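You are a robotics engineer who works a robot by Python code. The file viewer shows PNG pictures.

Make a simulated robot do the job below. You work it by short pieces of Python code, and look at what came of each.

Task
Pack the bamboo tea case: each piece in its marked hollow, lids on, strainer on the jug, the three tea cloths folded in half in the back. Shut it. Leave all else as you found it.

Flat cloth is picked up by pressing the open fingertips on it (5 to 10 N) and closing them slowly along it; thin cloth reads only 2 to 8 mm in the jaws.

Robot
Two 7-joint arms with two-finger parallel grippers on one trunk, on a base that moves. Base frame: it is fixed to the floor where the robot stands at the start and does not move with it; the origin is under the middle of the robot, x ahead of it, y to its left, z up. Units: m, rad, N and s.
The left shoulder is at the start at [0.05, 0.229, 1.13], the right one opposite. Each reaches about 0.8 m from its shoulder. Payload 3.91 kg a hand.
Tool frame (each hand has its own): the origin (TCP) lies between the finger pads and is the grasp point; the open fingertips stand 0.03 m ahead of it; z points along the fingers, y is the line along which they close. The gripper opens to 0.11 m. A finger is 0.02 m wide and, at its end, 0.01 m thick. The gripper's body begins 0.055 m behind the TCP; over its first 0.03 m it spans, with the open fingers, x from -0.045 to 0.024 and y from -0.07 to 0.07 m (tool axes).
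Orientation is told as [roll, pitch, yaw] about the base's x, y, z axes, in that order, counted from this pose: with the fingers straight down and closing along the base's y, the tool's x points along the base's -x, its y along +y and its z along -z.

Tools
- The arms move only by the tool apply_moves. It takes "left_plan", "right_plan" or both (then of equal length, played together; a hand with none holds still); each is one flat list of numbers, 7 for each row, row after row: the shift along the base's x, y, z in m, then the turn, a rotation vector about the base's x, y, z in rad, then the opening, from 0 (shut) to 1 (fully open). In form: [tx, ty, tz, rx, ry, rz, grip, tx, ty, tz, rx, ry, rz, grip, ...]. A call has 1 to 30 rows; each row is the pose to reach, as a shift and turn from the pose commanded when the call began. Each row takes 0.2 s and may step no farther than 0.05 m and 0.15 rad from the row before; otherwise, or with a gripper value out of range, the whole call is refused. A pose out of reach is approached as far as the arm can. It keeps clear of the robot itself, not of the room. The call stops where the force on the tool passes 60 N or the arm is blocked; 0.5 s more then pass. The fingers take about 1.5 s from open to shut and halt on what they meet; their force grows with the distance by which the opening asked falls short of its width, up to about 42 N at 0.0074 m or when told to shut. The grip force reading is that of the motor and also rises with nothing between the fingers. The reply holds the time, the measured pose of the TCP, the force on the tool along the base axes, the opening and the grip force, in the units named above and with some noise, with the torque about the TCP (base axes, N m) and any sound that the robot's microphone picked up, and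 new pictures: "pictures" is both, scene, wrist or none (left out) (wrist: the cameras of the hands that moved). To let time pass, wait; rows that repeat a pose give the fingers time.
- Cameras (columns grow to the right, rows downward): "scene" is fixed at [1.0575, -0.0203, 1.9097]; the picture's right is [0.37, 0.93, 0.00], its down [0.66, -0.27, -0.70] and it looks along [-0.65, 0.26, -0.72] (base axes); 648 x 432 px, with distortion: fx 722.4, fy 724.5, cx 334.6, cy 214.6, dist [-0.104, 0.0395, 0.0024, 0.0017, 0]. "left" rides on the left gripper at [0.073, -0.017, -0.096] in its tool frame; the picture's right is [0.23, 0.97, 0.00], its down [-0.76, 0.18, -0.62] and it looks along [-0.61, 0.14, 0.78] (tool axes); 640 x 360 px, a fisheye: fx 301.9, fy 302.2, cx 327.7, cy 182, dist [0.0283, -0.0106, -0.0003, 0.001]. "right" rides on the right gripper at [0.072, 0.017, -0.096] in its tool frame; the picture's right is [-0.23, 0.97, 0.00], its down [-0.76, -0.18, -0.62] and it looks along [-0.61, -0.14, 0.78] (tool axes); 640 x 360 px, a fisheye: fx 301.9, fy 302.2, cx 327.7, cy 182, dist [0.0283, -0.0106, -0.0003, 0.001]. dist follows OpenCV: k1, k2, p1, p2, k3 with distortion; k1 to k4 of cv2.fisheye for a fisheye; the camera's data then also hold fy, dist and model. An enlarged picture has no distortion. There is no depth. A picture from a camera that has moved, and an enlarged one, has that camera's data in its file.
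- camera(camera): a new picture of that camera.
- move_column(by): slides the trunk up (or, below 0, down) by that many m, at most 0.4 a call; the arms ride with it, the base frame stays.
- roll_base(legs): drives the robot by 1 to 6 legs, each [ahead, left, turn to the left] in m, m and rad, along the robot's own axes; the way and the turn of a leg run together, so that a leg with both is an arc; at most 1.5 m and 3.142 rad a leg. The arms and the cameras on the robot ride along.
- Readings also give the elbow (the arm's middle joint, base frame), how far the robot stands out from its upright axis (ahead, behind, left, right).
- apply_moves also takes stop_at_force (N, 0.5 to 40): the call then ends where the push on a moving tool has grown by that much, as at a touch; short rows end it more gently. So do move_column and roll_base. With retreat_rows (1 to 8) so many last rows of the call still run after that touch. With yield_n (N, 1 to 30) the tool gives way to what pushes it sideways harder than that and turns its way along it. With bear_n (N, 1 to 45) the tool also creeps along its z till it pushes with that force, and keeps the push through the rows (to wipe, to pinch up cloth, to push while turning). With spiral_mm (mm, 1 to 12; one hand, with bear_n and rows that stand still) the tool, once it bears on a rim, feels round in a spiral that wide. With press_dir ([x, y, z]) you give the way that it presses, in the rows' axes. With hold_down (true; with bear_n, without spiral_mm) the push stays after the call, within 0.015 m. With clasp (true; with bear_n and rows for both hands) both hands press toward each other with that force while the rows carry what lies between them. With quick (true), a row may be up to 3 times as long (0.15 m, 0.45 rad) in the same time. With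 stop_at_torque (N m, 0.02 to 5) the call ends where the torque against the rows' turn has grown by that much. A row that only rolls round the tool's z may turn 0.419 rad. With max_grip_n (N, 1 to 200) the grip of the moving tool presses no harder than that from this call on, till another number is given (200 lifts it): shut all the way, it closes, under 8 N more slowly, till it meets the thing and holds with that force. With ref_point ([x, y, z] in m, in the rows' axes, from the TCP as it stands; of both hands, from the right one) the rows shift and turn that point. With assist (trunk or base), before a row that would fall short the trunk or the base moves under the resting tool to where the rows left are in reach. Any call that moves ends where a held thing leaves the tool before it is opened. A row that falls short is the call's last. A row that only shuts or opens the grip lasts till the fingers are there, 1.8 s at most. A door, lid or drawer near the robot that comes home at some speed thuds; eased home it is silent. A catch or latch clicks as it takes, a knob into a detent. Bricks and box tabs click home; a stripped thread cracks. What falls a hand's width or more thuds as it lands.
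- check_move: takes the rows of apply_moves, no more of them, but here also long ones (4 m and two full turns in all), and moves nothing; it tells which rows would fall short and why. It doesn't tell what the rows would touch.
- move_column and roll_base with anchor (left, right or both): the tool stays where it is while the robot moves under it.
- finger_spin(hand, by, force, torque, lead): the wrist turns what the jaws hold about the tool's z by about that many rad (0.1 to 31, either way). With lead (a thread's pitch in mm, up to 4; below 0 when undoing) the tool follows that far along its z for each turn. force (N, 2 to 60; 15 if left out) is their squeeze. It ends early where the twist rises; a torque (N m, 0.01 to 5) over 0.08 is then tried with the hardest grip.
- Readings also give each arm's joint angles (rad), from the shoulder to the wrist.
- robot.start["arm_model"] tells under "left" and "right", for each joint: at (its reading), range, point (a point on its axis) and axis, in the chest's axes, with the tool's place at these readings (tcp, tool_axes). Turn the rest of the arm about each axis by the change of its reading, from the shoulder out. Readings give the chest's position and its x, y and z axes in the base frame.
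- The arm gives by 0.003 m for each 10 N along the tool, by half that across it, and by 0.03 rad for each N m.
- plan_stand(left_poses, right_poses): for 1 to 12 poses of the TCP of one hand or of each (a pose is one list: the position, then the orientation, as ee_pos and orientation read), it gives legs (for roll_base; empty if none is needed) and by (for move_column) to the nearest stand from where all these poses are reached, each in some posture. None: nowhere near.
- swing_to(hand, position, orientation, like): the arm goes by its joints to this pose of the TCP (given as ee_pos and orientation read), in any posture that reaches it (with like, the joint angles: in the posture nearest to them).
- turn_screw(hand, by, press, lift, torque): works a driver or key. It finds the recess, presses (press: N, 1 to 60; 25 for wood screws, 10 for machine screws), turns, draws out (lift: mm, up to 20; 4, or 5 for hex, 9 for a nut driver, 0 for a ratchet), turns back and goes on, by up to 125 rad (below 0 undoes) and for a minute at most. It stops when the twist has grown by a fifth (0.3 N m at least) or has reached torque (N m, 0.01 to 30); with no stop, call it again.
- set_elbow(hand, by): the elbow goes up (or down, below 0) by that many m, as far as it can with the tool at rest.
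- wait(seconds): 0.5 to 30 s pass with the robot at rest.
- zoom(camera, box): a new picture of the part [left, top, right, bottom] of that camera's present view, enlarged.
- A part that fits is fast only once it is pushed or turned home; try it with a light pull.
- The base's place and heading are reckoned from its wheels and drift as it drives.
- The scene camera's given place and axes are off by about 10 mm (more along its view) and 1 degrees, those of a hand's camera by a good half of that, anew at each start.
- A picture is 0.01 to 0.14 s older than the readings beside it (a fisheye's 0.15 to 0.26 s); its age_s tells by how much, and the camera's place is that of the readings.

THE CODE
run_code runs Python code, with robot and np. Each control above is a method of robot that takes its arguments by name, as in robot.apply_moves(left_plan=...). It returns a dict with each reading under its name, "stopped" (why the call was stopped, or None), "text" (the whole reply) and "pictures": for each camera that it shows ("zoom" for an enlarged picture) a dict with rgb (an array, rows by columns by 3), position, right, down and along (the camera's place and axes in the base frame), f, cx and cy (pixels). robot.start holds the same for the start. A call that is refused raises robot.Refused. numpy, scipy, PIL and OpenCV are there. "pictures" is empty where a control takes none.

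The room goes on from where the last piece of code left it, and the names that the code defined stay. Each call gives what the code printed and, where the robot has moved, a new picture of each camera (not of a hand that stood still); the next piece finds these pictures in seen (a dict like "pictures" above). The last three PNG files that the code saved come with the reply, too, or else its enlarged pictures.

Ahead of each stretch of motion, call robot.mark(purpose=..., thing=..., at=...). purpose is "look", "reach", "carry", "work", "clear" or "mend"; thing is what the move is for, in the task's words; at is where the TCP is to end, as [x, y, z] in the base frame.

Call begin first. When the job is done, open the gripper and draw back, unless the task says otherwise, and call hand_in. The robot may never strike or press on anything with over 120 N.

Request:
begin()

```text
The code runs in /workdir/runs/start0.
time_s: 0.0
left_ee_pos: [0.3197, 0.423, 1.1485]
left_orientation: [0.004, 0.007, 0.003]
left_contact_force: [0.0, 0.0, 0.0]
left_ft_torque: [0.0, 0.0, 0.0]
left_finger_gap: 0.11
left_grip_force: 0.1
left_joint angles: [0.223, 2.084, 0.098, 1.876, 2.155, -1.724, 0.318]
left_elbow: [0.0351, 0.4981, 1.2839]
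right_ee_pos: [0.418, 0.0108, 1.1973]
right_orientation: [-0.002, -0.007, -0.003]
right_contact_force: [0.0, 0.0, 0.0]
right_ft_torque: [0.0, 0.0, 0.0]
right_finger_gap: 0.11
right_grip_force: 0.0
right_joint angles: [2.288, 0.143, -1.726, 1.309, -0.88, 1.716, -1.977]
right_elbow: [0.285, -0.2539, 1.3311]
trunk travel left (down, up): [-0.35, 0.153]
robot x, y, heading: [-0.0009, 0.0019, 0.008]
stands out: [0.46, 0.3, 0.57, 0.32]
chest position: [-0.0001, 0.0, 1.1297]
chest axes: [[1.0, 0.0, 0.0], [0.0, 1.0, 0.0], [0.0, 0.0, 1.0]]
at 0 s; pictures: scene, right, left
```

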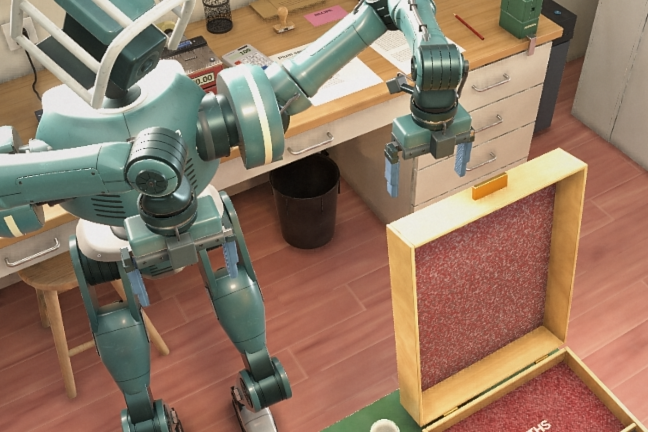

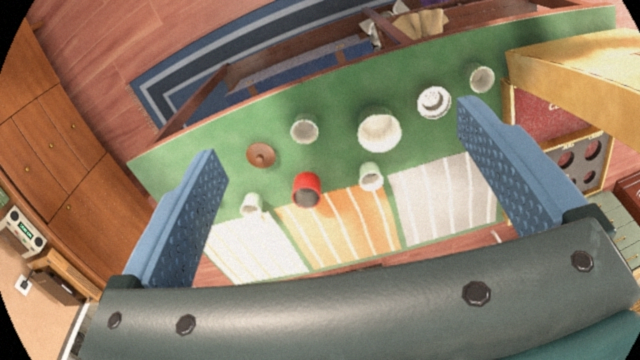

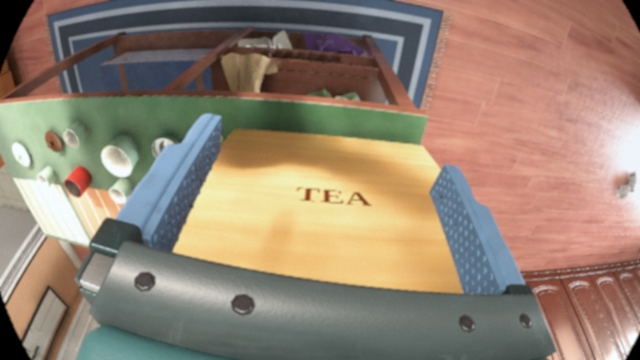

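```python
from PIL import Image
import json
s=robot.start
print(s.keys())
for k,v in s['pictures'].items():
    print(k,{a:(b if a!='rgb' else b.shape) for a,b in v.items()})
print(s['arm_model'])
for k,v in s['pictures'].items():
    Image.fromarray(v['rgb']).resize((v['rgb'].shape[1]*2,v['rgb'].shape[0]*2),Image.LANCZOS).save(f'{k}0.png')
```

```text
dict_keys(['stopped', 'text', 'time_s', 'left_ee_pos', 'left_orientation', 'left_contact_force', 'left_ft_torque', 'left_finger_gap', 'left_grip_force', 'left_joint angles', 'left_elbow', 'right_ee_pos', 'right_orientation', 'right_contact_force', 'right_ft_torque', 'right_finger_gap', 'right_grip_force', 'right_joint angles', 'right_elbow', 'trunk travel left (down, up)', 'robot x, y, heading', 'stands out', 'chest position', 'chest axes', 'pictures', 'arm_model'])
scene {'position': array([ 1.0575, -0.0203,  1.9097]), 'right': array([0.3749, 0.9271, 0.    ]), 'down': array([ 0.664 , -0.2686, -0.6978]), 'along': array([-0.6469,  0.2616, -0.7163]), 'f': 722.4, 'cx': 334.6, 'cy': 214.6, 'fy': 724.5, 'dist': array([-0.104 ,  0.0395,  0.0024,  0.0017,  0.    ]), 'model': 'radial', 'age_s': 0.103, 'rgb': (432, 648, 3)}
right {'position': array([0.3445, 0.0285, 1.2923]), 'right': array([2.299e-01, 9.732e-01, 4.000e-04]), 'down': array([ 0.7577, -0.1792,  0.6276]), 'along': array([ 0.6109, -0.144 , -0.7785]), 'f': 301.9, 'cx': 327.7, 'cy': 182.0, 'fy': 302.2, 'dist': array([ 0.0283, -0.0106, -0.0003,  0.001 ]), 'model': 'fisheye', 'age_s': 0.165, 'rgb': (360, 640, 3)}
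left {'position': array([0.2483, 0.4064, 1.2451]), 'right': array([-0.2305,  0.9731,  0.0053]), 'down': array([0.7661, 0.1781, 0.6175]), 'along': array([ 0.5999,  0.1463, -0.7866]), 'f': 301.9, 'cx': 327.7, 'cy': 182.0, 'fy': 302.2, 'dist': array([ 0.0283, -0.0106, -0.0003,  0.001 ]), 'model': 'fisheye', 'age_s': 0.202, 'rgb': (360, 640, 3)}
{'left': {'at': [0.22375, 2.08322, 0.09704, 1.87571, 2.15601, -1.72491, 0.31835], 'range': [[-1.15192, 2.96706], [-0.40143, 2.56563], [-2.56563, 2.56563], [0.03491, 2.51327], [-2.86234, 2.86234], [-2.00713, 2.00713], [-3.00197, 3.00197]], 'point': [[0.05, 0.1646, 0.0], [0.05, 0.229, 0.0], [0.0399, 0.3101, 0.0445], [0.0353, 0.4982, 0.1543], [0.1292, 0.4851, 0.1792], [0.3211, 0.4225, 0.2089], [0.3207, 0.4227, 0.1539]], 'axis': [[0.0, -1.0, 0.0], [0.9751, 0.0, 0.2218], [0.1088, -0.8715, -0.4781], [0.2868, 0.488, -0.8243], [-0.9405, 0.3069, -0.1456], [-0.3101, -0.9507, -0.0007], [0.0075, -0.0031, 1.0]], 'slides': [False, False, False, False, False, False, False], 'tcp': [0.3197, 0.4231, 0.0189], 'tool_axes': [[-1.0, -0.003, 0.0075], [-0.0029, 1.0, 0.0031], [-0.0075, 0.0031, -1.0]]}, 'right': {'at': [2.28865, 0.14277, -1.72648, 1.30865, -0.88017, 1.71496, -1.97816], 'range': [[-1.15192, 2.96706], [-0.40143, 2.56563], [-2.56563, 2.56563], [0.03491, 2.51327], [-2.86234, 2.86234], [-2.00713, 2.00713], [-3.00197, 3.00197]], 'point': [[0.05, -0.1646, 0.0], [0.05, -0.229, 0.0], [0.1193, -0.2422, 0.0605], [0.2853, -0.2536, 0.2013], [0.3364, -0.1743, 0.228], [0.4168, 0.0109, 0.2576], [0.4172, 0.0108, 0.2026]], 'axis': [[0.0, -1.0, 0.0], [0.6577, 0.0, -0.7533], [0.7456, -0.1423, 0.651], [-0.6331, 0.1535, 0.7587], [0.394, 0.9076, 0.1452], [-0.9169, 0.3991, -0.0063], [0.0063, -0.0011, -1.0]], 'slides': [False, False, False, False, False, False, False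], 'tcp': [0.418, 0.0107, 0.0676], 'tool_axes': [[-1.0, 0.0031, -0.0063], [0.0031, 1.0, -0.0011], [0.0063, -0.0011, -1.0]]}}
at 0 s; pictures: scene0.png, right0.png, left0.png
```

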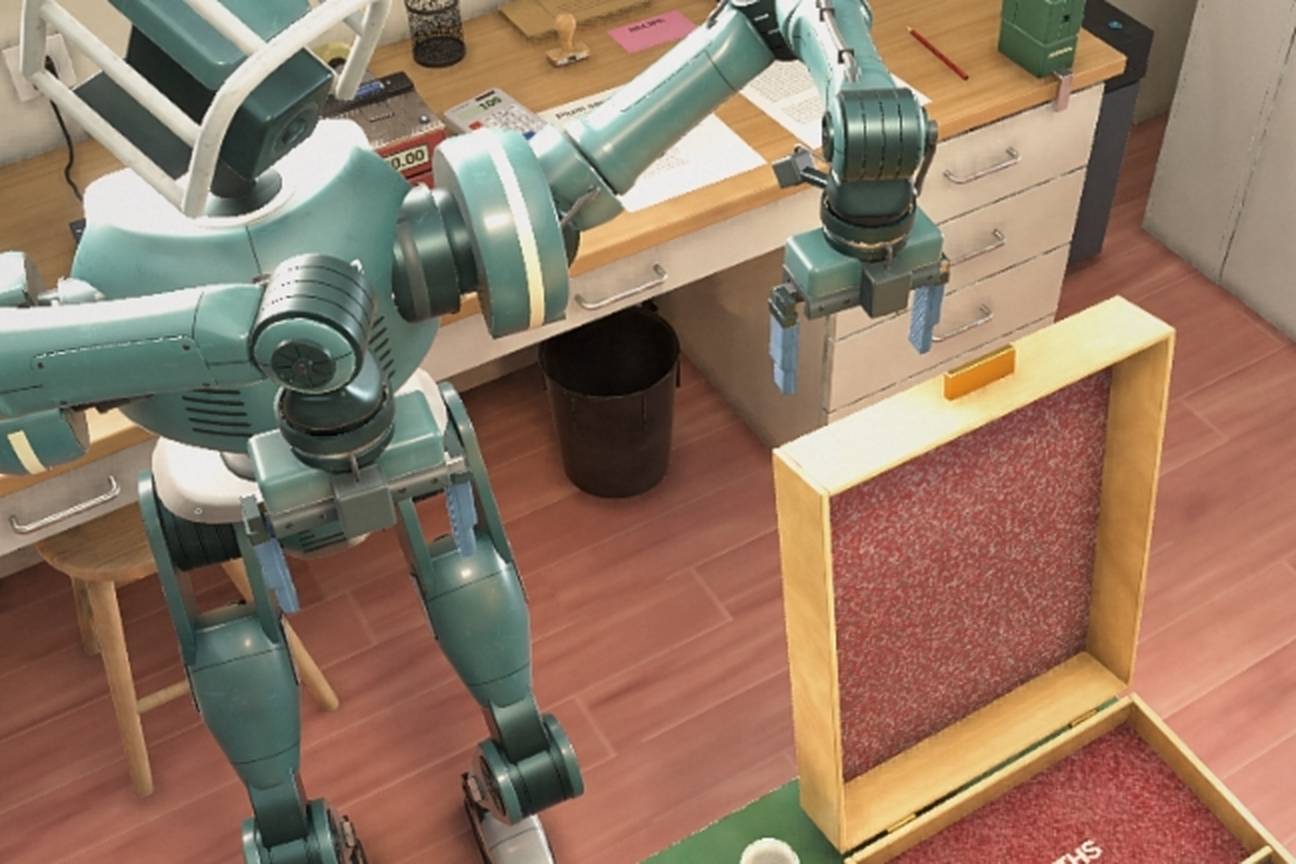

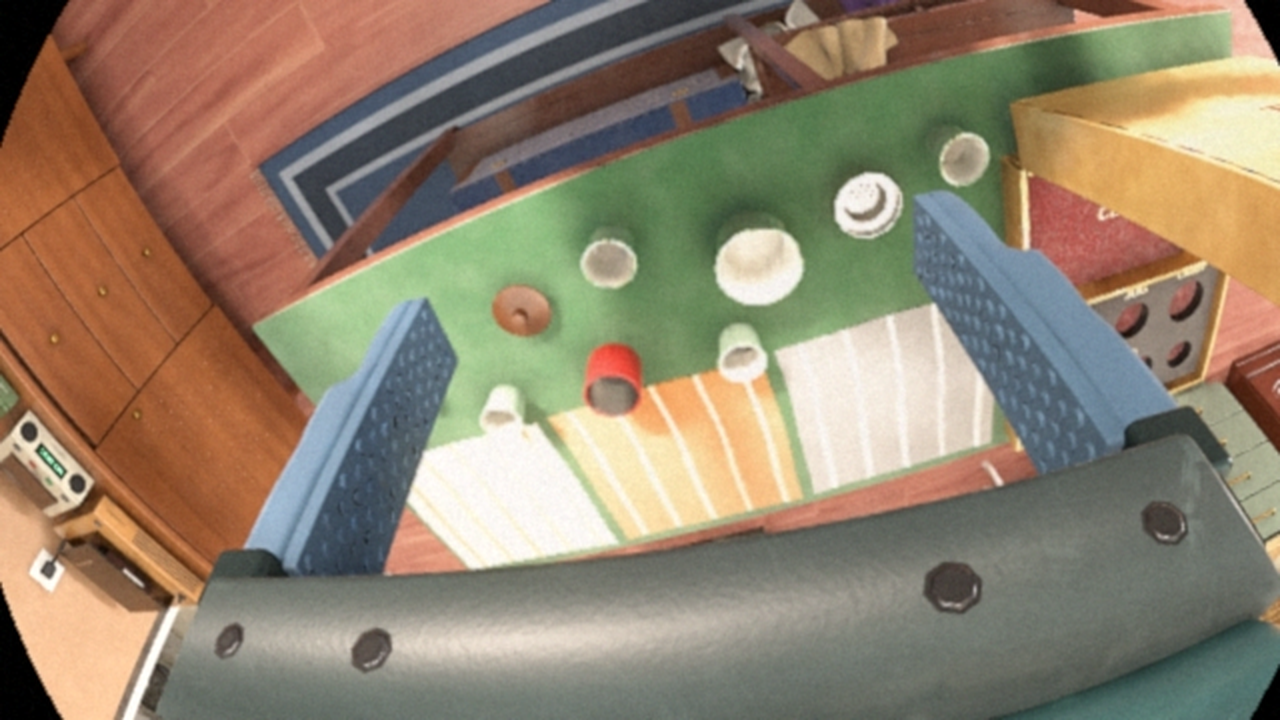

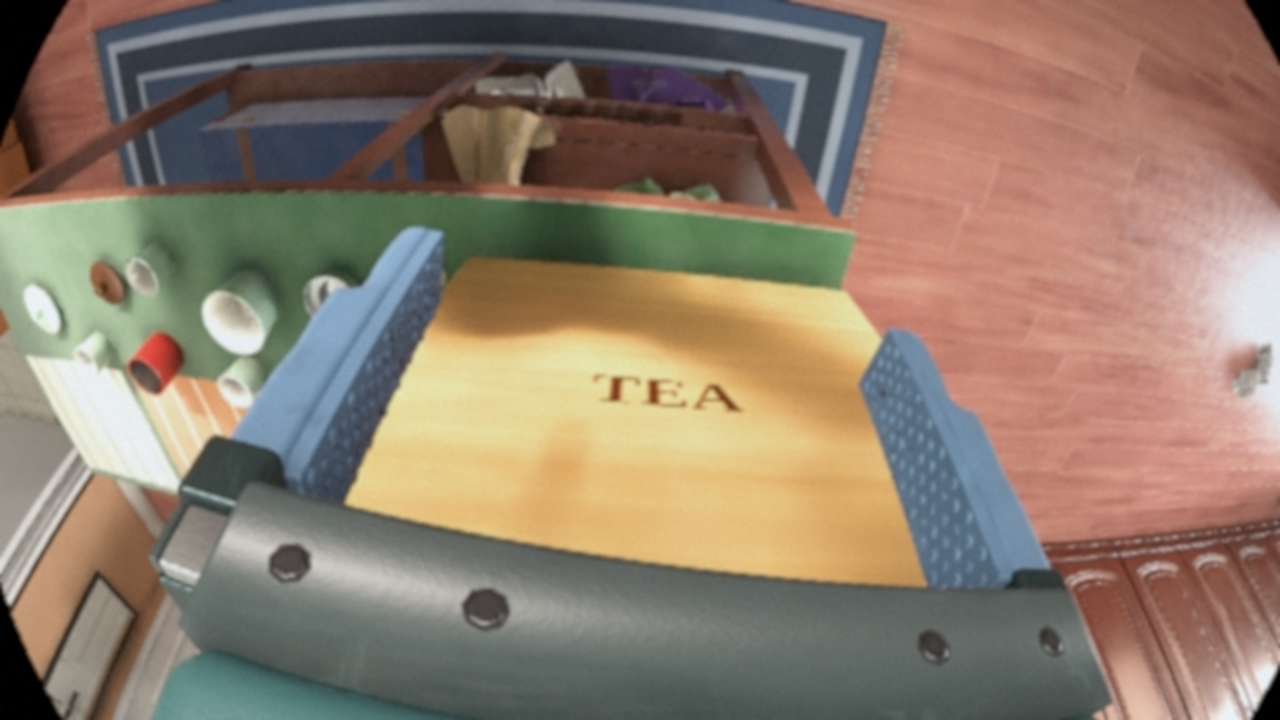

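```python
import cv2
from scipy.spatial.transform import Rotation as Rot
np.set_printoptions(precision=4,suppress=True,linewidth=160)
def camR(p): return np.stack([p['right'],p['down'],p['along']],1)
def Kof(p): return np.array([[p['f'],0,p['cx']],[0,p.get('fy',p['f']),p['cy']],[0,0,1.]])
def ray(p,u,v):
    K=Kof(p); pt=np.array([[[u,v]]],float)
    m=p.get('model',None)
    if m=='fisheye':
        x=(u-p['cx'])/p['f']; y=(v-p['cy'])/p['fy']; thd=np.hypot(x,y); k=p['dist']; th=thd
        for i in range(20):
            th-= (th*(1+k[0]*th**2+k[1]*th**4+k[2]*th**6+k[3]*th**8)-thd)/(1+3*k[0]*th**2+5*k[1]*th**4+7*k[2]*th**6+9*k[3]*th**8)
        s=np.sin(th)/max(thd,1e-9); d=np.array([x*s,y*s,np.cos(th)])
    elif m=='radial':
        n=cv2.undistortPoints(pt,K,np.array(p['dist']))[0,0]; d=np.array([n[0],n[1],1])
    else:
        d=np.array([(u-p['cx'])/p['f'],(v-p['cy'])/p.get('fy',p['f']),1])
    d=camR(p)@d
    return d/np.linalg.norm(d)
def proj(p,X):
    X=np.asarray(X,float); c=(X-p['position'])@camR(p)
    m=p.get('model',None)
    if m=='fisheye':
        r=np.hypot(c[...,0],c[...,1]); th=np.arctan2(r,c[...,2]); k=p['dist']
        thd=th*(1+k[0]*th**2+k[1]*th**4+k[2]*th**6+k[3]*th**8); s=thd/np.maximum(r,1e-12)
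        return np.stack([p['cx']+p['f']*c[...,0]*s,p['cy']+p['fy']*c[...,1]*s],-1)
    x=c[...,0]/c[...,2]; y=c[...,1]/c[...,2]
    if m=='radial':
        k=p['dist']; r2=x*x+y*y; f=1+k[0]*r2+k[1]*r2**2+k[4]*r2**3
        x,y=x*f+2*k[2]*x*y+k[3]*(r2+2*x*x), y*f+k[2]*(r2+2*y*y)+2*k[3]*x*y
    return np.stack([p['cx']+p['f']*x,p['cy']+p.get('fy',p['f'])*y],-1)
def onz(p,u,v,z):
    d=ray(p,u,v); t=(z-p['position'][2])/d[2]; return p['position']+t*d
def tri(obs):
    A=np.zeros((3,3)); b=np.zeros(3)
    for p,u,v in obs:
        d=ray(p,u,v); M=np.eye(3)-np.outer(d,d); A+=M; b+=M@p['position']
    X=np.linalg.solve(A,b)
    res=[np.linalg.norm((np.eye(3)-np.outer(ray(p,u,v),ray(p,u,v)))@(X-p['position'])) for p,u,v in obs]
    return X,np.array(res)
P0=robot.start['pictures']
def zoom(cam,box,name=None):
    r=robot.zoom(camera=cam,box=list(box)); p=r['pictures']['zoom']
    if name: Image.fromarray(p['rgb']).save(name+'.png')
    return p
z1=zoom('right',[200,90,400,240],'z1'); z2=zoom('right',[340,50,540,200],'z2'); z3=zoom('right',[480,60,640,220],'z3')
print({a:(b if a!='rgb' else b.shape) for a,b in z1.items()})
```

```text
{'position': array([0.3445, 0.0285, 1.2923]), 'right': array([0.2299, 0.9732, 0.0004]), 'down': array([ 0.7577, -0.1792,  0.6276]), 'along': array([ 0.6109, -0.144 , -0.7785]), 'f': 897.5, 'cx': 414.5, 'cy': 376.8, 'age_s': 0.165, 'rgb': (640, 640, 3)}
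at 0 s; pictures: z1.png, z2.png, z3.png
```

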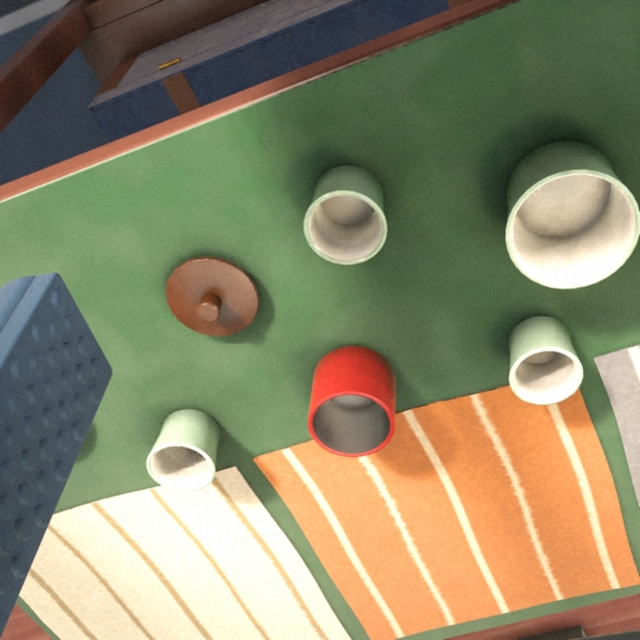

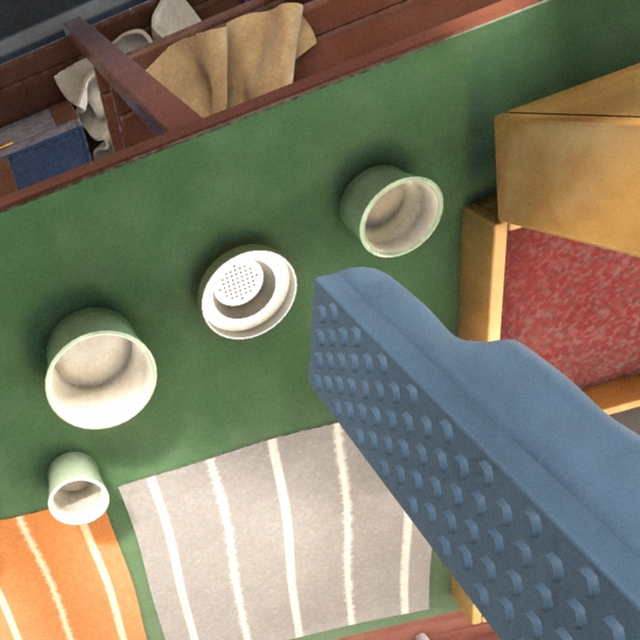

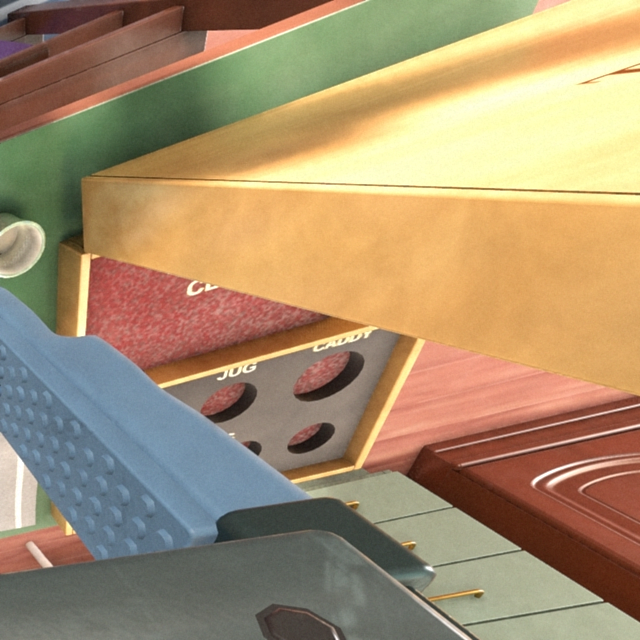

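```python
l1=zoom('left',[0,90,130,220],'l1'); l2=zoom('left',[90,90,230,230],'l2'); s1=zoom('scene',[310,300,648,432],'s1')
```

```text
at 0 s; pictures: l1.png, l2.png, s1.png
```

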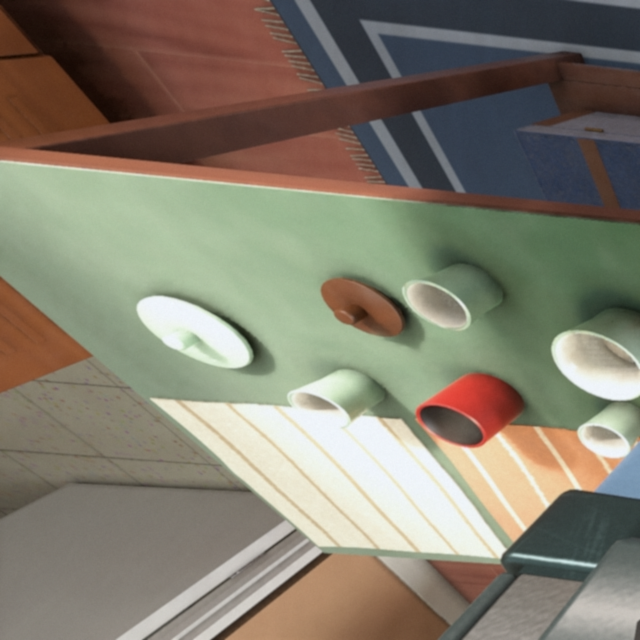

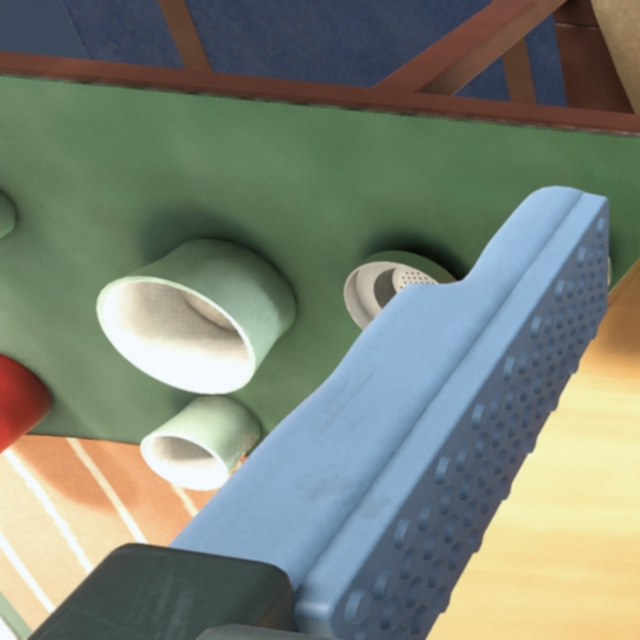

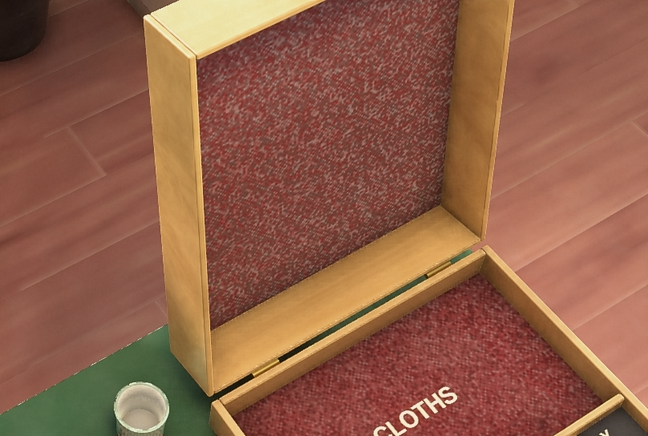

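```python
def T(name,obs):
    X,r=tri(obs); print(name,X,r); return X
T('A rim',[(z1,345,227),(l1,437,305)])
T('pot rim',[(z1,572,228),(l2,174,335)])
T('pot rim',[(z1,572,228),(l1,603,363)])
T('C rim',[(z1,545,376),(l2,184,461)])
T('D rim',[(z1,181,467),(l1,318,408)])
T('caddy rim',[(z1,351,423),(l1,450,425)])
T('brown knob',[(z1,208,311),(l1,343,316)])
T('E rim',[(z2,401,216),(s1,142,405)])
T('cloth corner cream/or',[(z1,236,466),(l1,401,418)])
T('lid corner outer',[(z2,496,114),(s1,171,348)])
T('case corner',[(z2,464,207),(s1,213,404)])
T('table corner',[(P0['right'],127,163),(l1,-100,150)])
T('table corner2',[(P0['right'],616,6),(P0['left'],427,116)])
T('lid top', [(P0['scene'],386,224),(z3,700,200)])
```

```text
A rim [ 0.6032 -0.0782  0.797 ] [0.0027 0.0027]
pot rim [0.6247 0.0581 0.816 ] [0.0031 0.0031]
pot rim [0.6276 0.0583 0.8095] [0.0039 0.0039]
C rim [0.7432 0.0257 0.8014] [0.0055 0.0055]
D rim [ 0.779  -0.2642  0.7869] [0.0067 0.0067]
caddy rim [ 0.7496 -0.1163  0.807 ] [0.0055 0.0055]
brown knob [ 0.656  -0.1948  0.7739] [0.0039 0.0039]
E rim [0.5592 0.2672 0.8076] [0.0051 0.0051]
cloth corner cream/or [ 0.8253 -0.2433  0.7435] [0.0077 0.0077]
lid corner outer [0.5132 0.3195 0.7969] [0.004 0.004]
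case corner [0.5736 0.327  0.7821] [0.0115 0.0115]
table corner [ 0.6304 -0.6396  0.6691] [0.0007 0.0007]
table corner2 [0.4247 0.6308 0.7764] [0.002 0.002]
lid top [0.4354 0.3027 1.1472] [0.0202 0.0202]
at 0 s; pictures: none, as the robot has not moved
```

```python
def ortho(p,z,xr,yr,res,grid=0.5,draw=True):
    # image: up = +x, left = +y
    xs=np.arange(xr[1],xr[0],-res); ys=np.arange(yr[1],yr[0],-res)
    X,Y=np.meshgrid(xs,ys,indexing='ij'); W=np.stack([X,Y,np.full_like(X,z)],-1)
    uv=proj(p,W).astype(np.float32)
    c=(W-p['position'])@camR(p)
    im=cv2.remap(p['rgb'],uv[...,0],uv[...,1],cv2.INTER_CUBIC)
    if p.get('model')!='fisheye':
        im[(c[...,2]<=0)|(np.hypot(c[...,0],c[...,1])>1.6*c[...,2])]=0
    im=np.ascontiguousarray(im)
    if draw:
        for gx in np.arange(np.ceil(xr[0]/grid)*grid,xr[1],grid):
            r=int(round((xr[1]-gx)/res)); cv2.line(im,(0,r),(im.shape[1],r),(0,255,255),1); cv2.putText(im,f'x{gx:.2f}',(2,r-2),0,0.4,(255,255,0),1)
        for gy in np.arange(np.ceil(yr[0]/grid)*grid,yr[1],grid):
            cc=int(round((yr[1]-gy)/res)); cv2.line(im,(cc,0),(cc,im.shape[0]),(0,255,255),1); cv2.putText(im,f'y{gy:.2f}',(cc+2,12),0,0.4,(255,255,0),1)
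    return im
for k in ['right','left','scene']:
    Image.fromarray(ortho(P0[k],0,(-1.5,3.5),(-3,3),0.006)).save(f'o_{k}.png')
```

```text
at 0 s; pictures: o_right.png, o_left.png, o_scene.png
```

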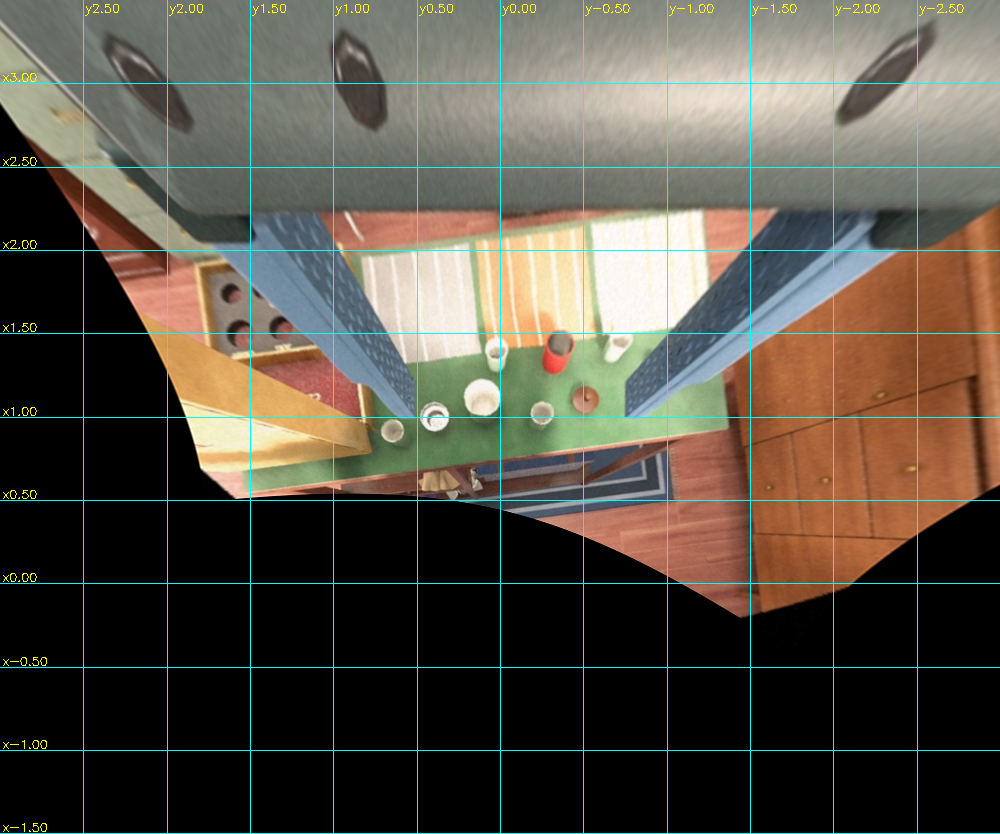

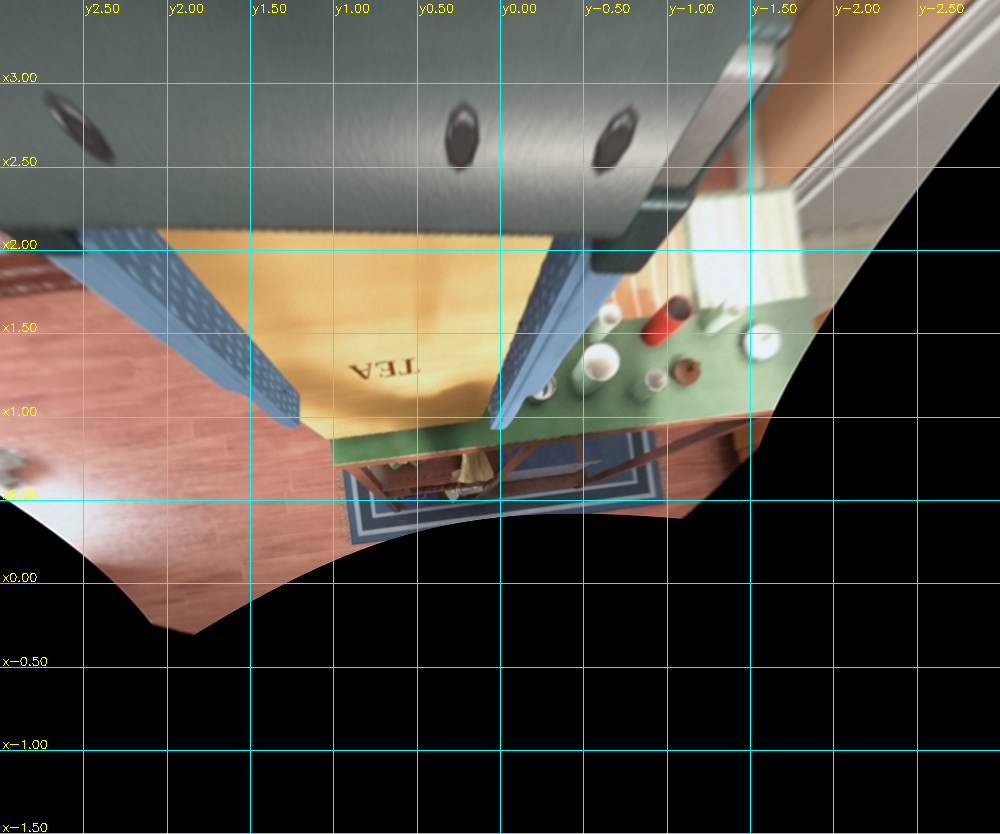

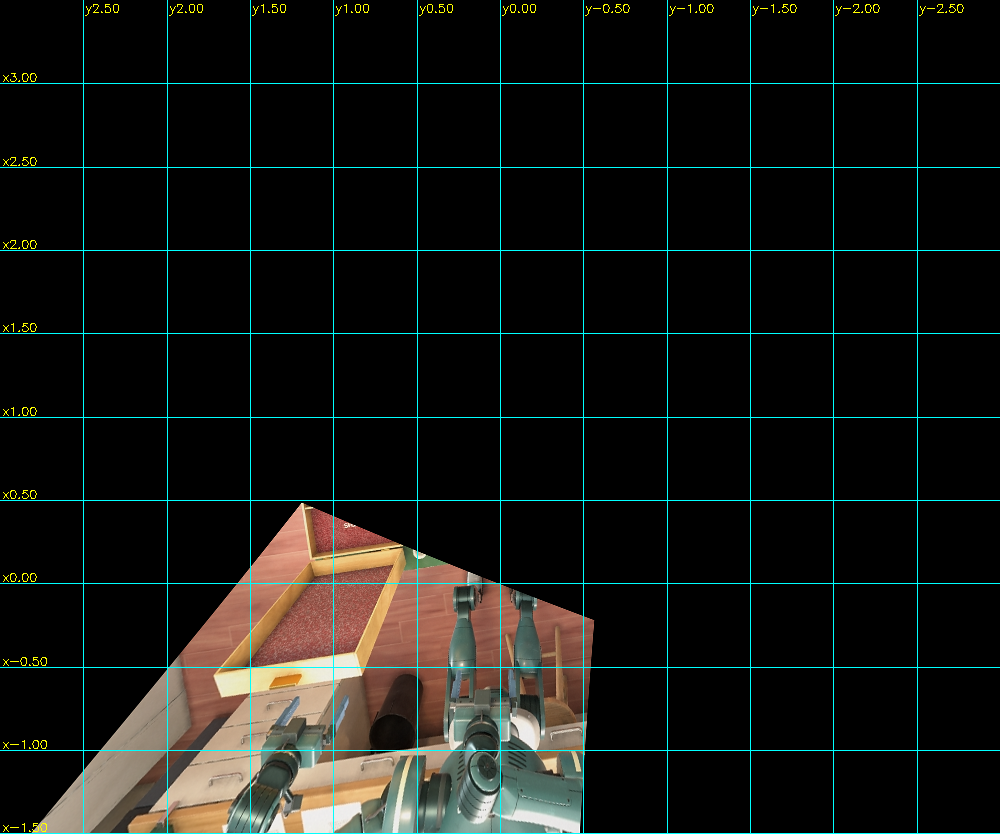

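```python
a=zoom('right',[180,220,540,310],'a'); b=zoom('left',[440,0,640,360],'b'); c=zoom('right',[540,130,640,300],'c')
```

```text
at 0 s; pictures: a.png, b.png, c.png
```

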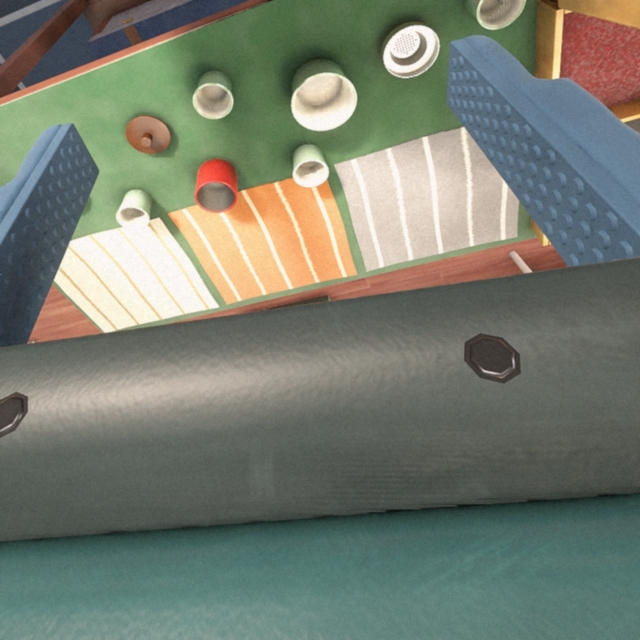

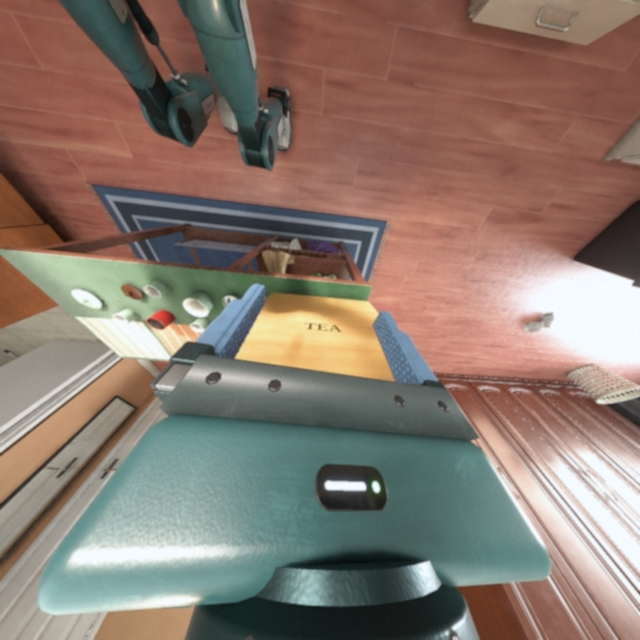

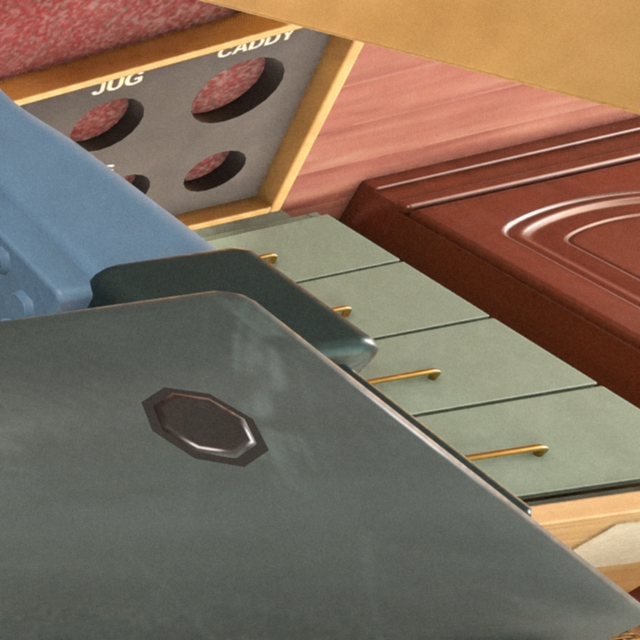

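```python
for k in ['right','left']:
    Image.fromarray(ortho(P0[k],0.755,(0.3,1.25),(-0.75,0.85),0.0014,grid=0.1)).save(f'o_{k}.png')
```

```text
at 0 s; pictures: o_right.png, o_left.png
```

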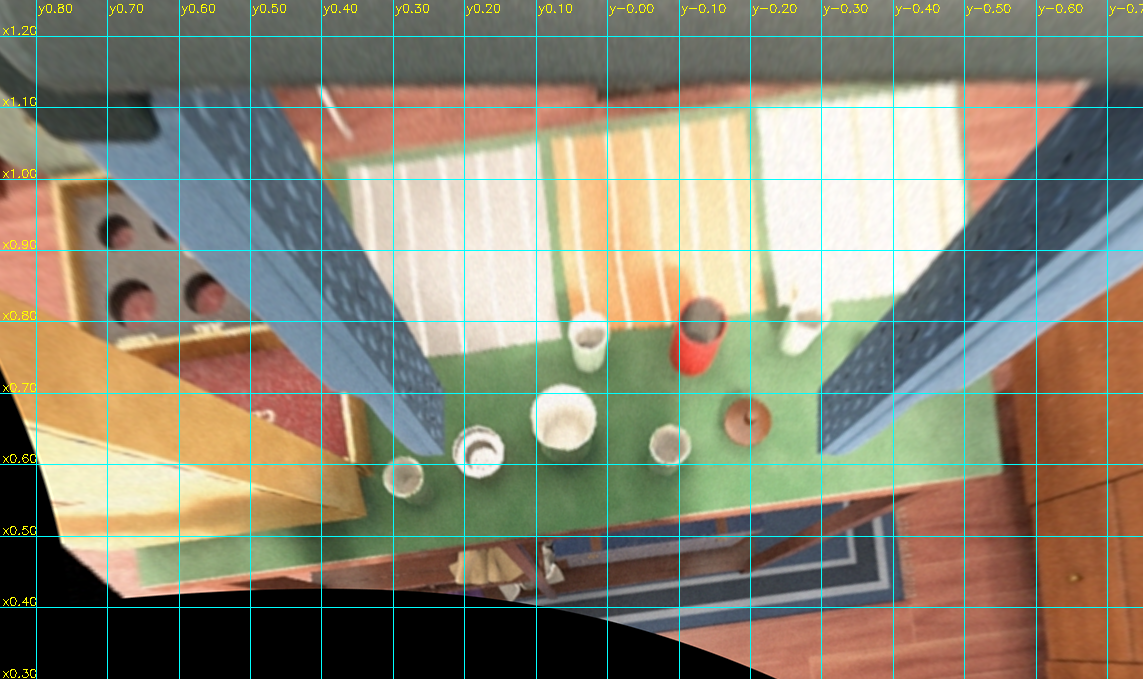

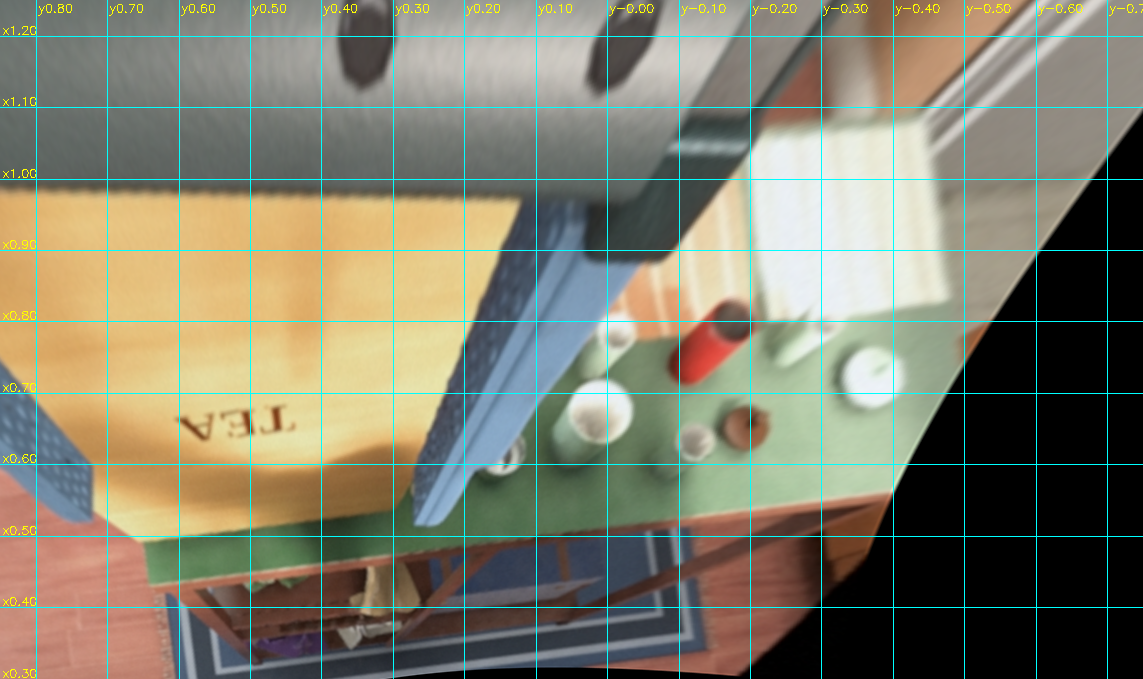

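```python
print({k:v for k,v in b.items() if k!='rgb'})
Image.fromarray(ortho(b,0,(-1.5,3.5),(-3,4),0.007)).save('o_b.png')
b2=zoom('left',[480,60,640,330],'b2')
Image.fromarray(ortho(c,0,(1,3.5),(0,3.5),0.005,grid=0.25)).save('o_c.png')
```

```text
{'position': array([0.2483, 0.4064, 1.2451]), 'right': array([-0.2305,  0.9731,  0.0053]), 'down': array([0.7661, 0.1781, 0.6175]), 'along': array([ 0.5999,  0.1463, -0.7866]), 'f': 149.2, 'cx': 319.8, 'cy': 319.8, 'age_s': 0.202}
at 0 s; pictures: o_b.png, b2.png, o_c.png
```

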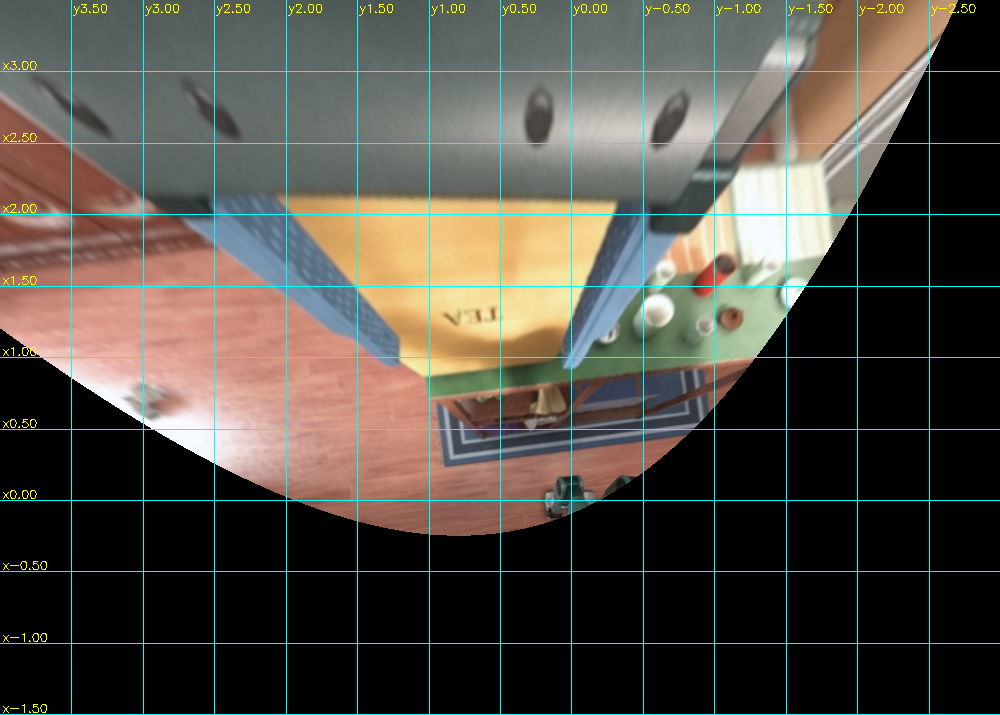

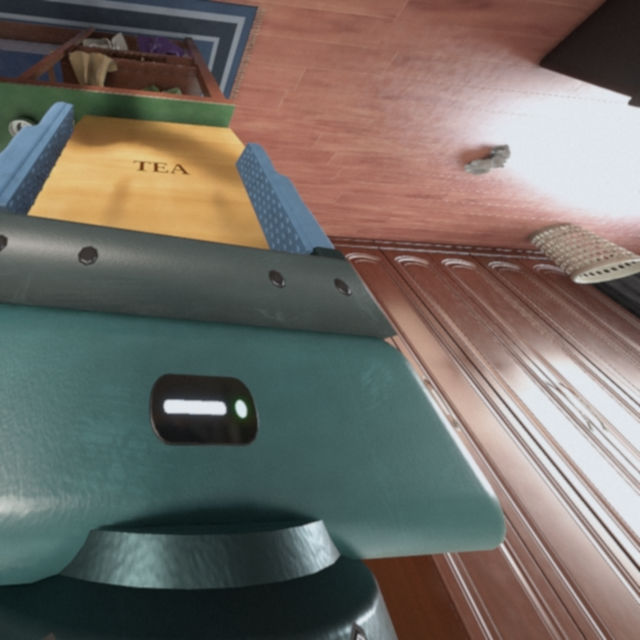

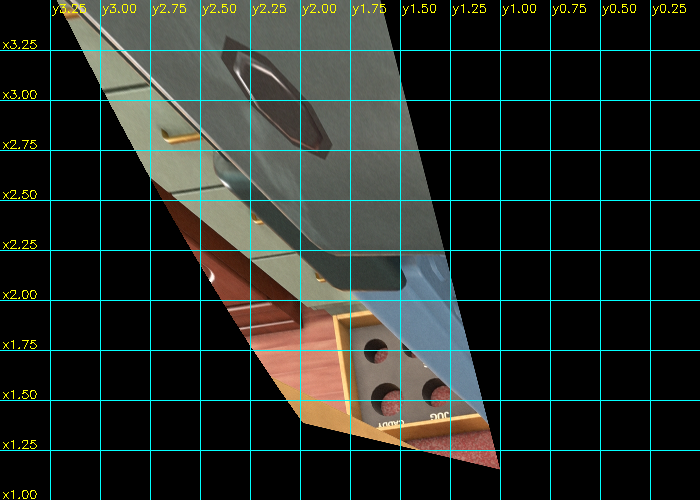

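```python
d1=zoom('right',[225,180,285,240],'d1'); d2=zoom('right',[400,65,470,135],'d2'); d3=zoom('right',[470,215,530,260],'d3')
T('knee L',[(P0['scene'],268,380),(b,258,150)])
T('foot L toe',[(P0['scene'],262,428),(b,283,148)])
for yy in (0.29,0.30,0.31,0.32):
    d=ray(P0['scene'],387,225); t=(yy-P0['scene']['position'][1])/d[1]; print(P0['scene']['position']+t*d)
def wid(p,u0,u1,v,z): return np.linalg.norm(onz(p,u0,v,z)-onz(p,u1,v,z))
print('A',wid(z1,304,387,227,.80),'C',wid(z1,509,583,376,.80),'D',wid(z1,146,216,467,.80),'E',wid(z2,360,443,216,.80),'pot',wid(z1,505,639,228,.812),'caddy',wid(z1,308,395,423,.807),'brown',wid(z1,166,258,296,.76),'str',wid(z2,200,297,292,.77))
```

```text
knee L [0.1591 0.1648 0.4356] [0.0097 0.0097]
foot L toe [0.0629 0.1608 0.0234] [0.0026 0.0026]
[0.4749 0.29   1.2162]
[0.4562 0.3    1.1939]
[0.4374 0.31   1.1716]
[0.4186 0.32   1.1492]
A 0.05154100627208125 C 0.052109382215129764 D 0.053653350635131776 E 0.05400579011733956 pot 0.08126539462214273 caddy 0.06303837892497036 brown 0.06533152129984408 str 0.07145446941661024
at 0 s; pictures: d1.png, d2.png, d3.png
```

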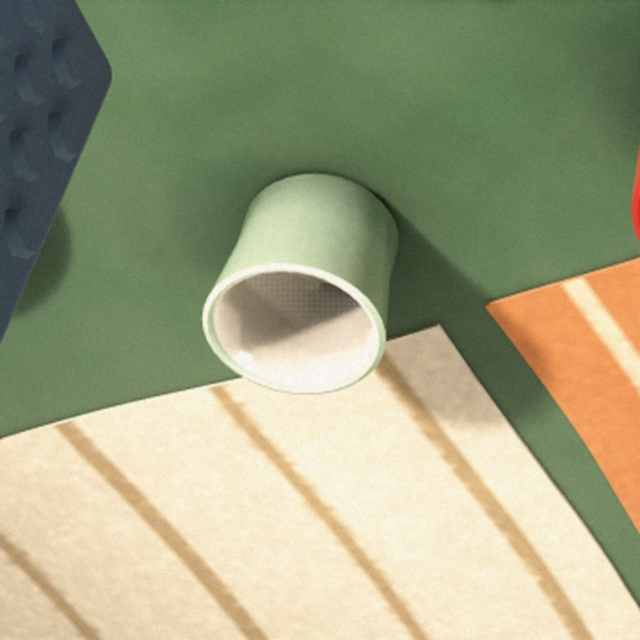

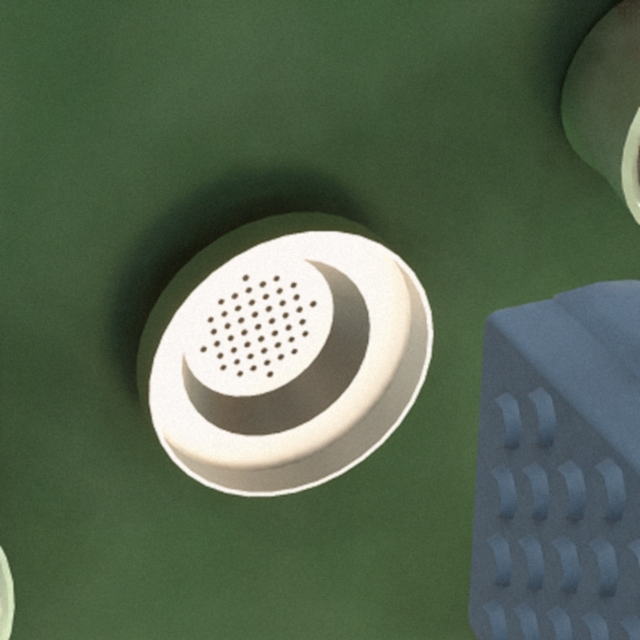

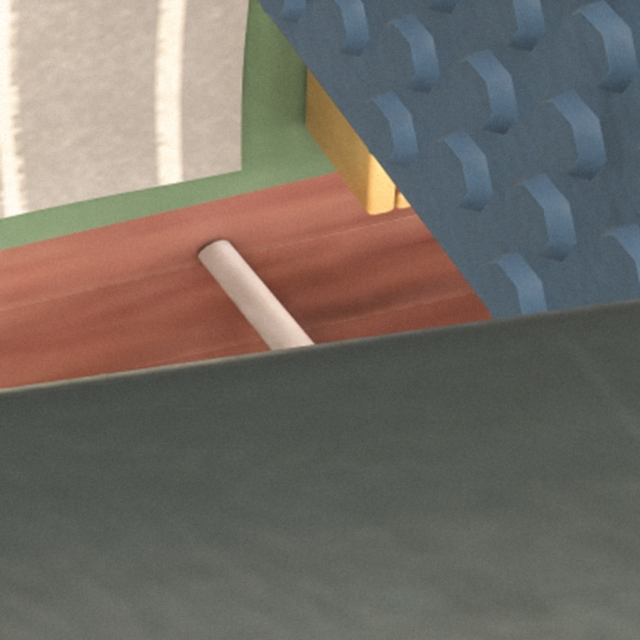

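```python
def brief(r,hands=('left','right')):
    print('t',r['time_s'],'stopped',r['stopped'],'base',r.get('robot x, y, heading'),'chest z',r['chest position'][2])
    for h in hands:
        print(' ',h,np.array(r[h+'_ee_pos']),np.array(r[h+'_orientation']),'F',r[h+'_contact_force'],'gap',r[h+'_finger_gap'],'gf',r[h+'_grip_force'],'q',r[h+'_joint angles'])
robot.mark(purpose="reach",thing="the front of the tea case",at=[0.75,0.85,1.30])
r=robot.move_column(by=0.10); brief(r)
r=robot.roll_base(legs=[[-0.08,0.66,0.12],[0,0.86,-np.pi/2],[0,0.35,0]]); brief(r); print(r['text'])
```

```text
t 1.8 stopped None base [-0.0009, 0.0019, 0.008] chest z 1.2296
  left [0.3199 0.423  1.248 ] [0.004 0.007 0.003] F [-0.2, 0.1, 0.2] gap 0.11 gf 0.2 q [0.225, 2.08, 0.096, 1.876, 2.155, -1.726, 0.319]
  right [0.4184 0.0107 1.2966] [-0.002 -0.005 -0.003] F [0.2, 0.3, 0.2] gap 0.11 gf 0.0 q [2.288, 0.143, -1.728, 1.309, -0.88, 1.714, -1.977]
t 18.6 stopped None base [0.7149, 1.3154, -1.444] chest z 1.2296
  left [1.173  1.0546 1.2484] [ 0.002  0.007 -1.44 ] F [0.2, 0.1, 0.0] gap 0.11 gf 0.1 q [0.223, 2.082, 0.098, 1.874, 2.155, -1.726, 0.319]
  right [0.7761 0.9045 1.2975] [-0.002 -0.007 -1.447] F [0.2, 0.0, -0.2] gap 0.11 gf 0.1 q [2.29, 0.141, -1.726, 1.307, -0.88, 1.716, -1.979]
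time_s: 18.6
left_ee_pos: [1.173, 1.0546, 1.2484]
left_orientation: [0.002, 0.007, -1.44]
left_contact_force: [0.2, 0.1, 0.0]
left_ft_torque: [-0.02, 0.02, -0.01]
left_finger_gap: 0.11
left_grip_force: 0.1
left_joint angles: [0.223, 2.082, 0.098, 1.874, 2.155, -1.726, 0.319]
left_elbow: [1.211, 1.3458, 1.3829]
right_ee_pos: [0.7761, 0.9045, 1.2975]
right_orientation: [-0.002, -0.007, -1.447]
right_contact_force: [0.2, 0.0, -0.2]
right_ft_torque: [0.0, 0.03, -0.01]
right_finger_gap: 0.11
right_grip_force: 0.1
right_joint angles: [2.29, 0.141, -1.726, 1.307, -0.88, 1.716, -1.979]
right_elbow: [0.4968, 1.002, 1.4311]
trunk travel left (down, up): [-0.45, 0.053]
robot x, y, heading: [0.7149, 1.3154, -1.444]
stands out: [0.46, 0.3, 0.57, 0.32]
chest position: [0.7122, 1.3176, 1.2296]
chest axes: [[0.1275, -0.9918, 0.0], [0.9918, 0.1275, -0.0006], [0.0006, 0.0001, 1.0]]
cut short: leg 2
at 19 s; pictures: scene, right, left
```

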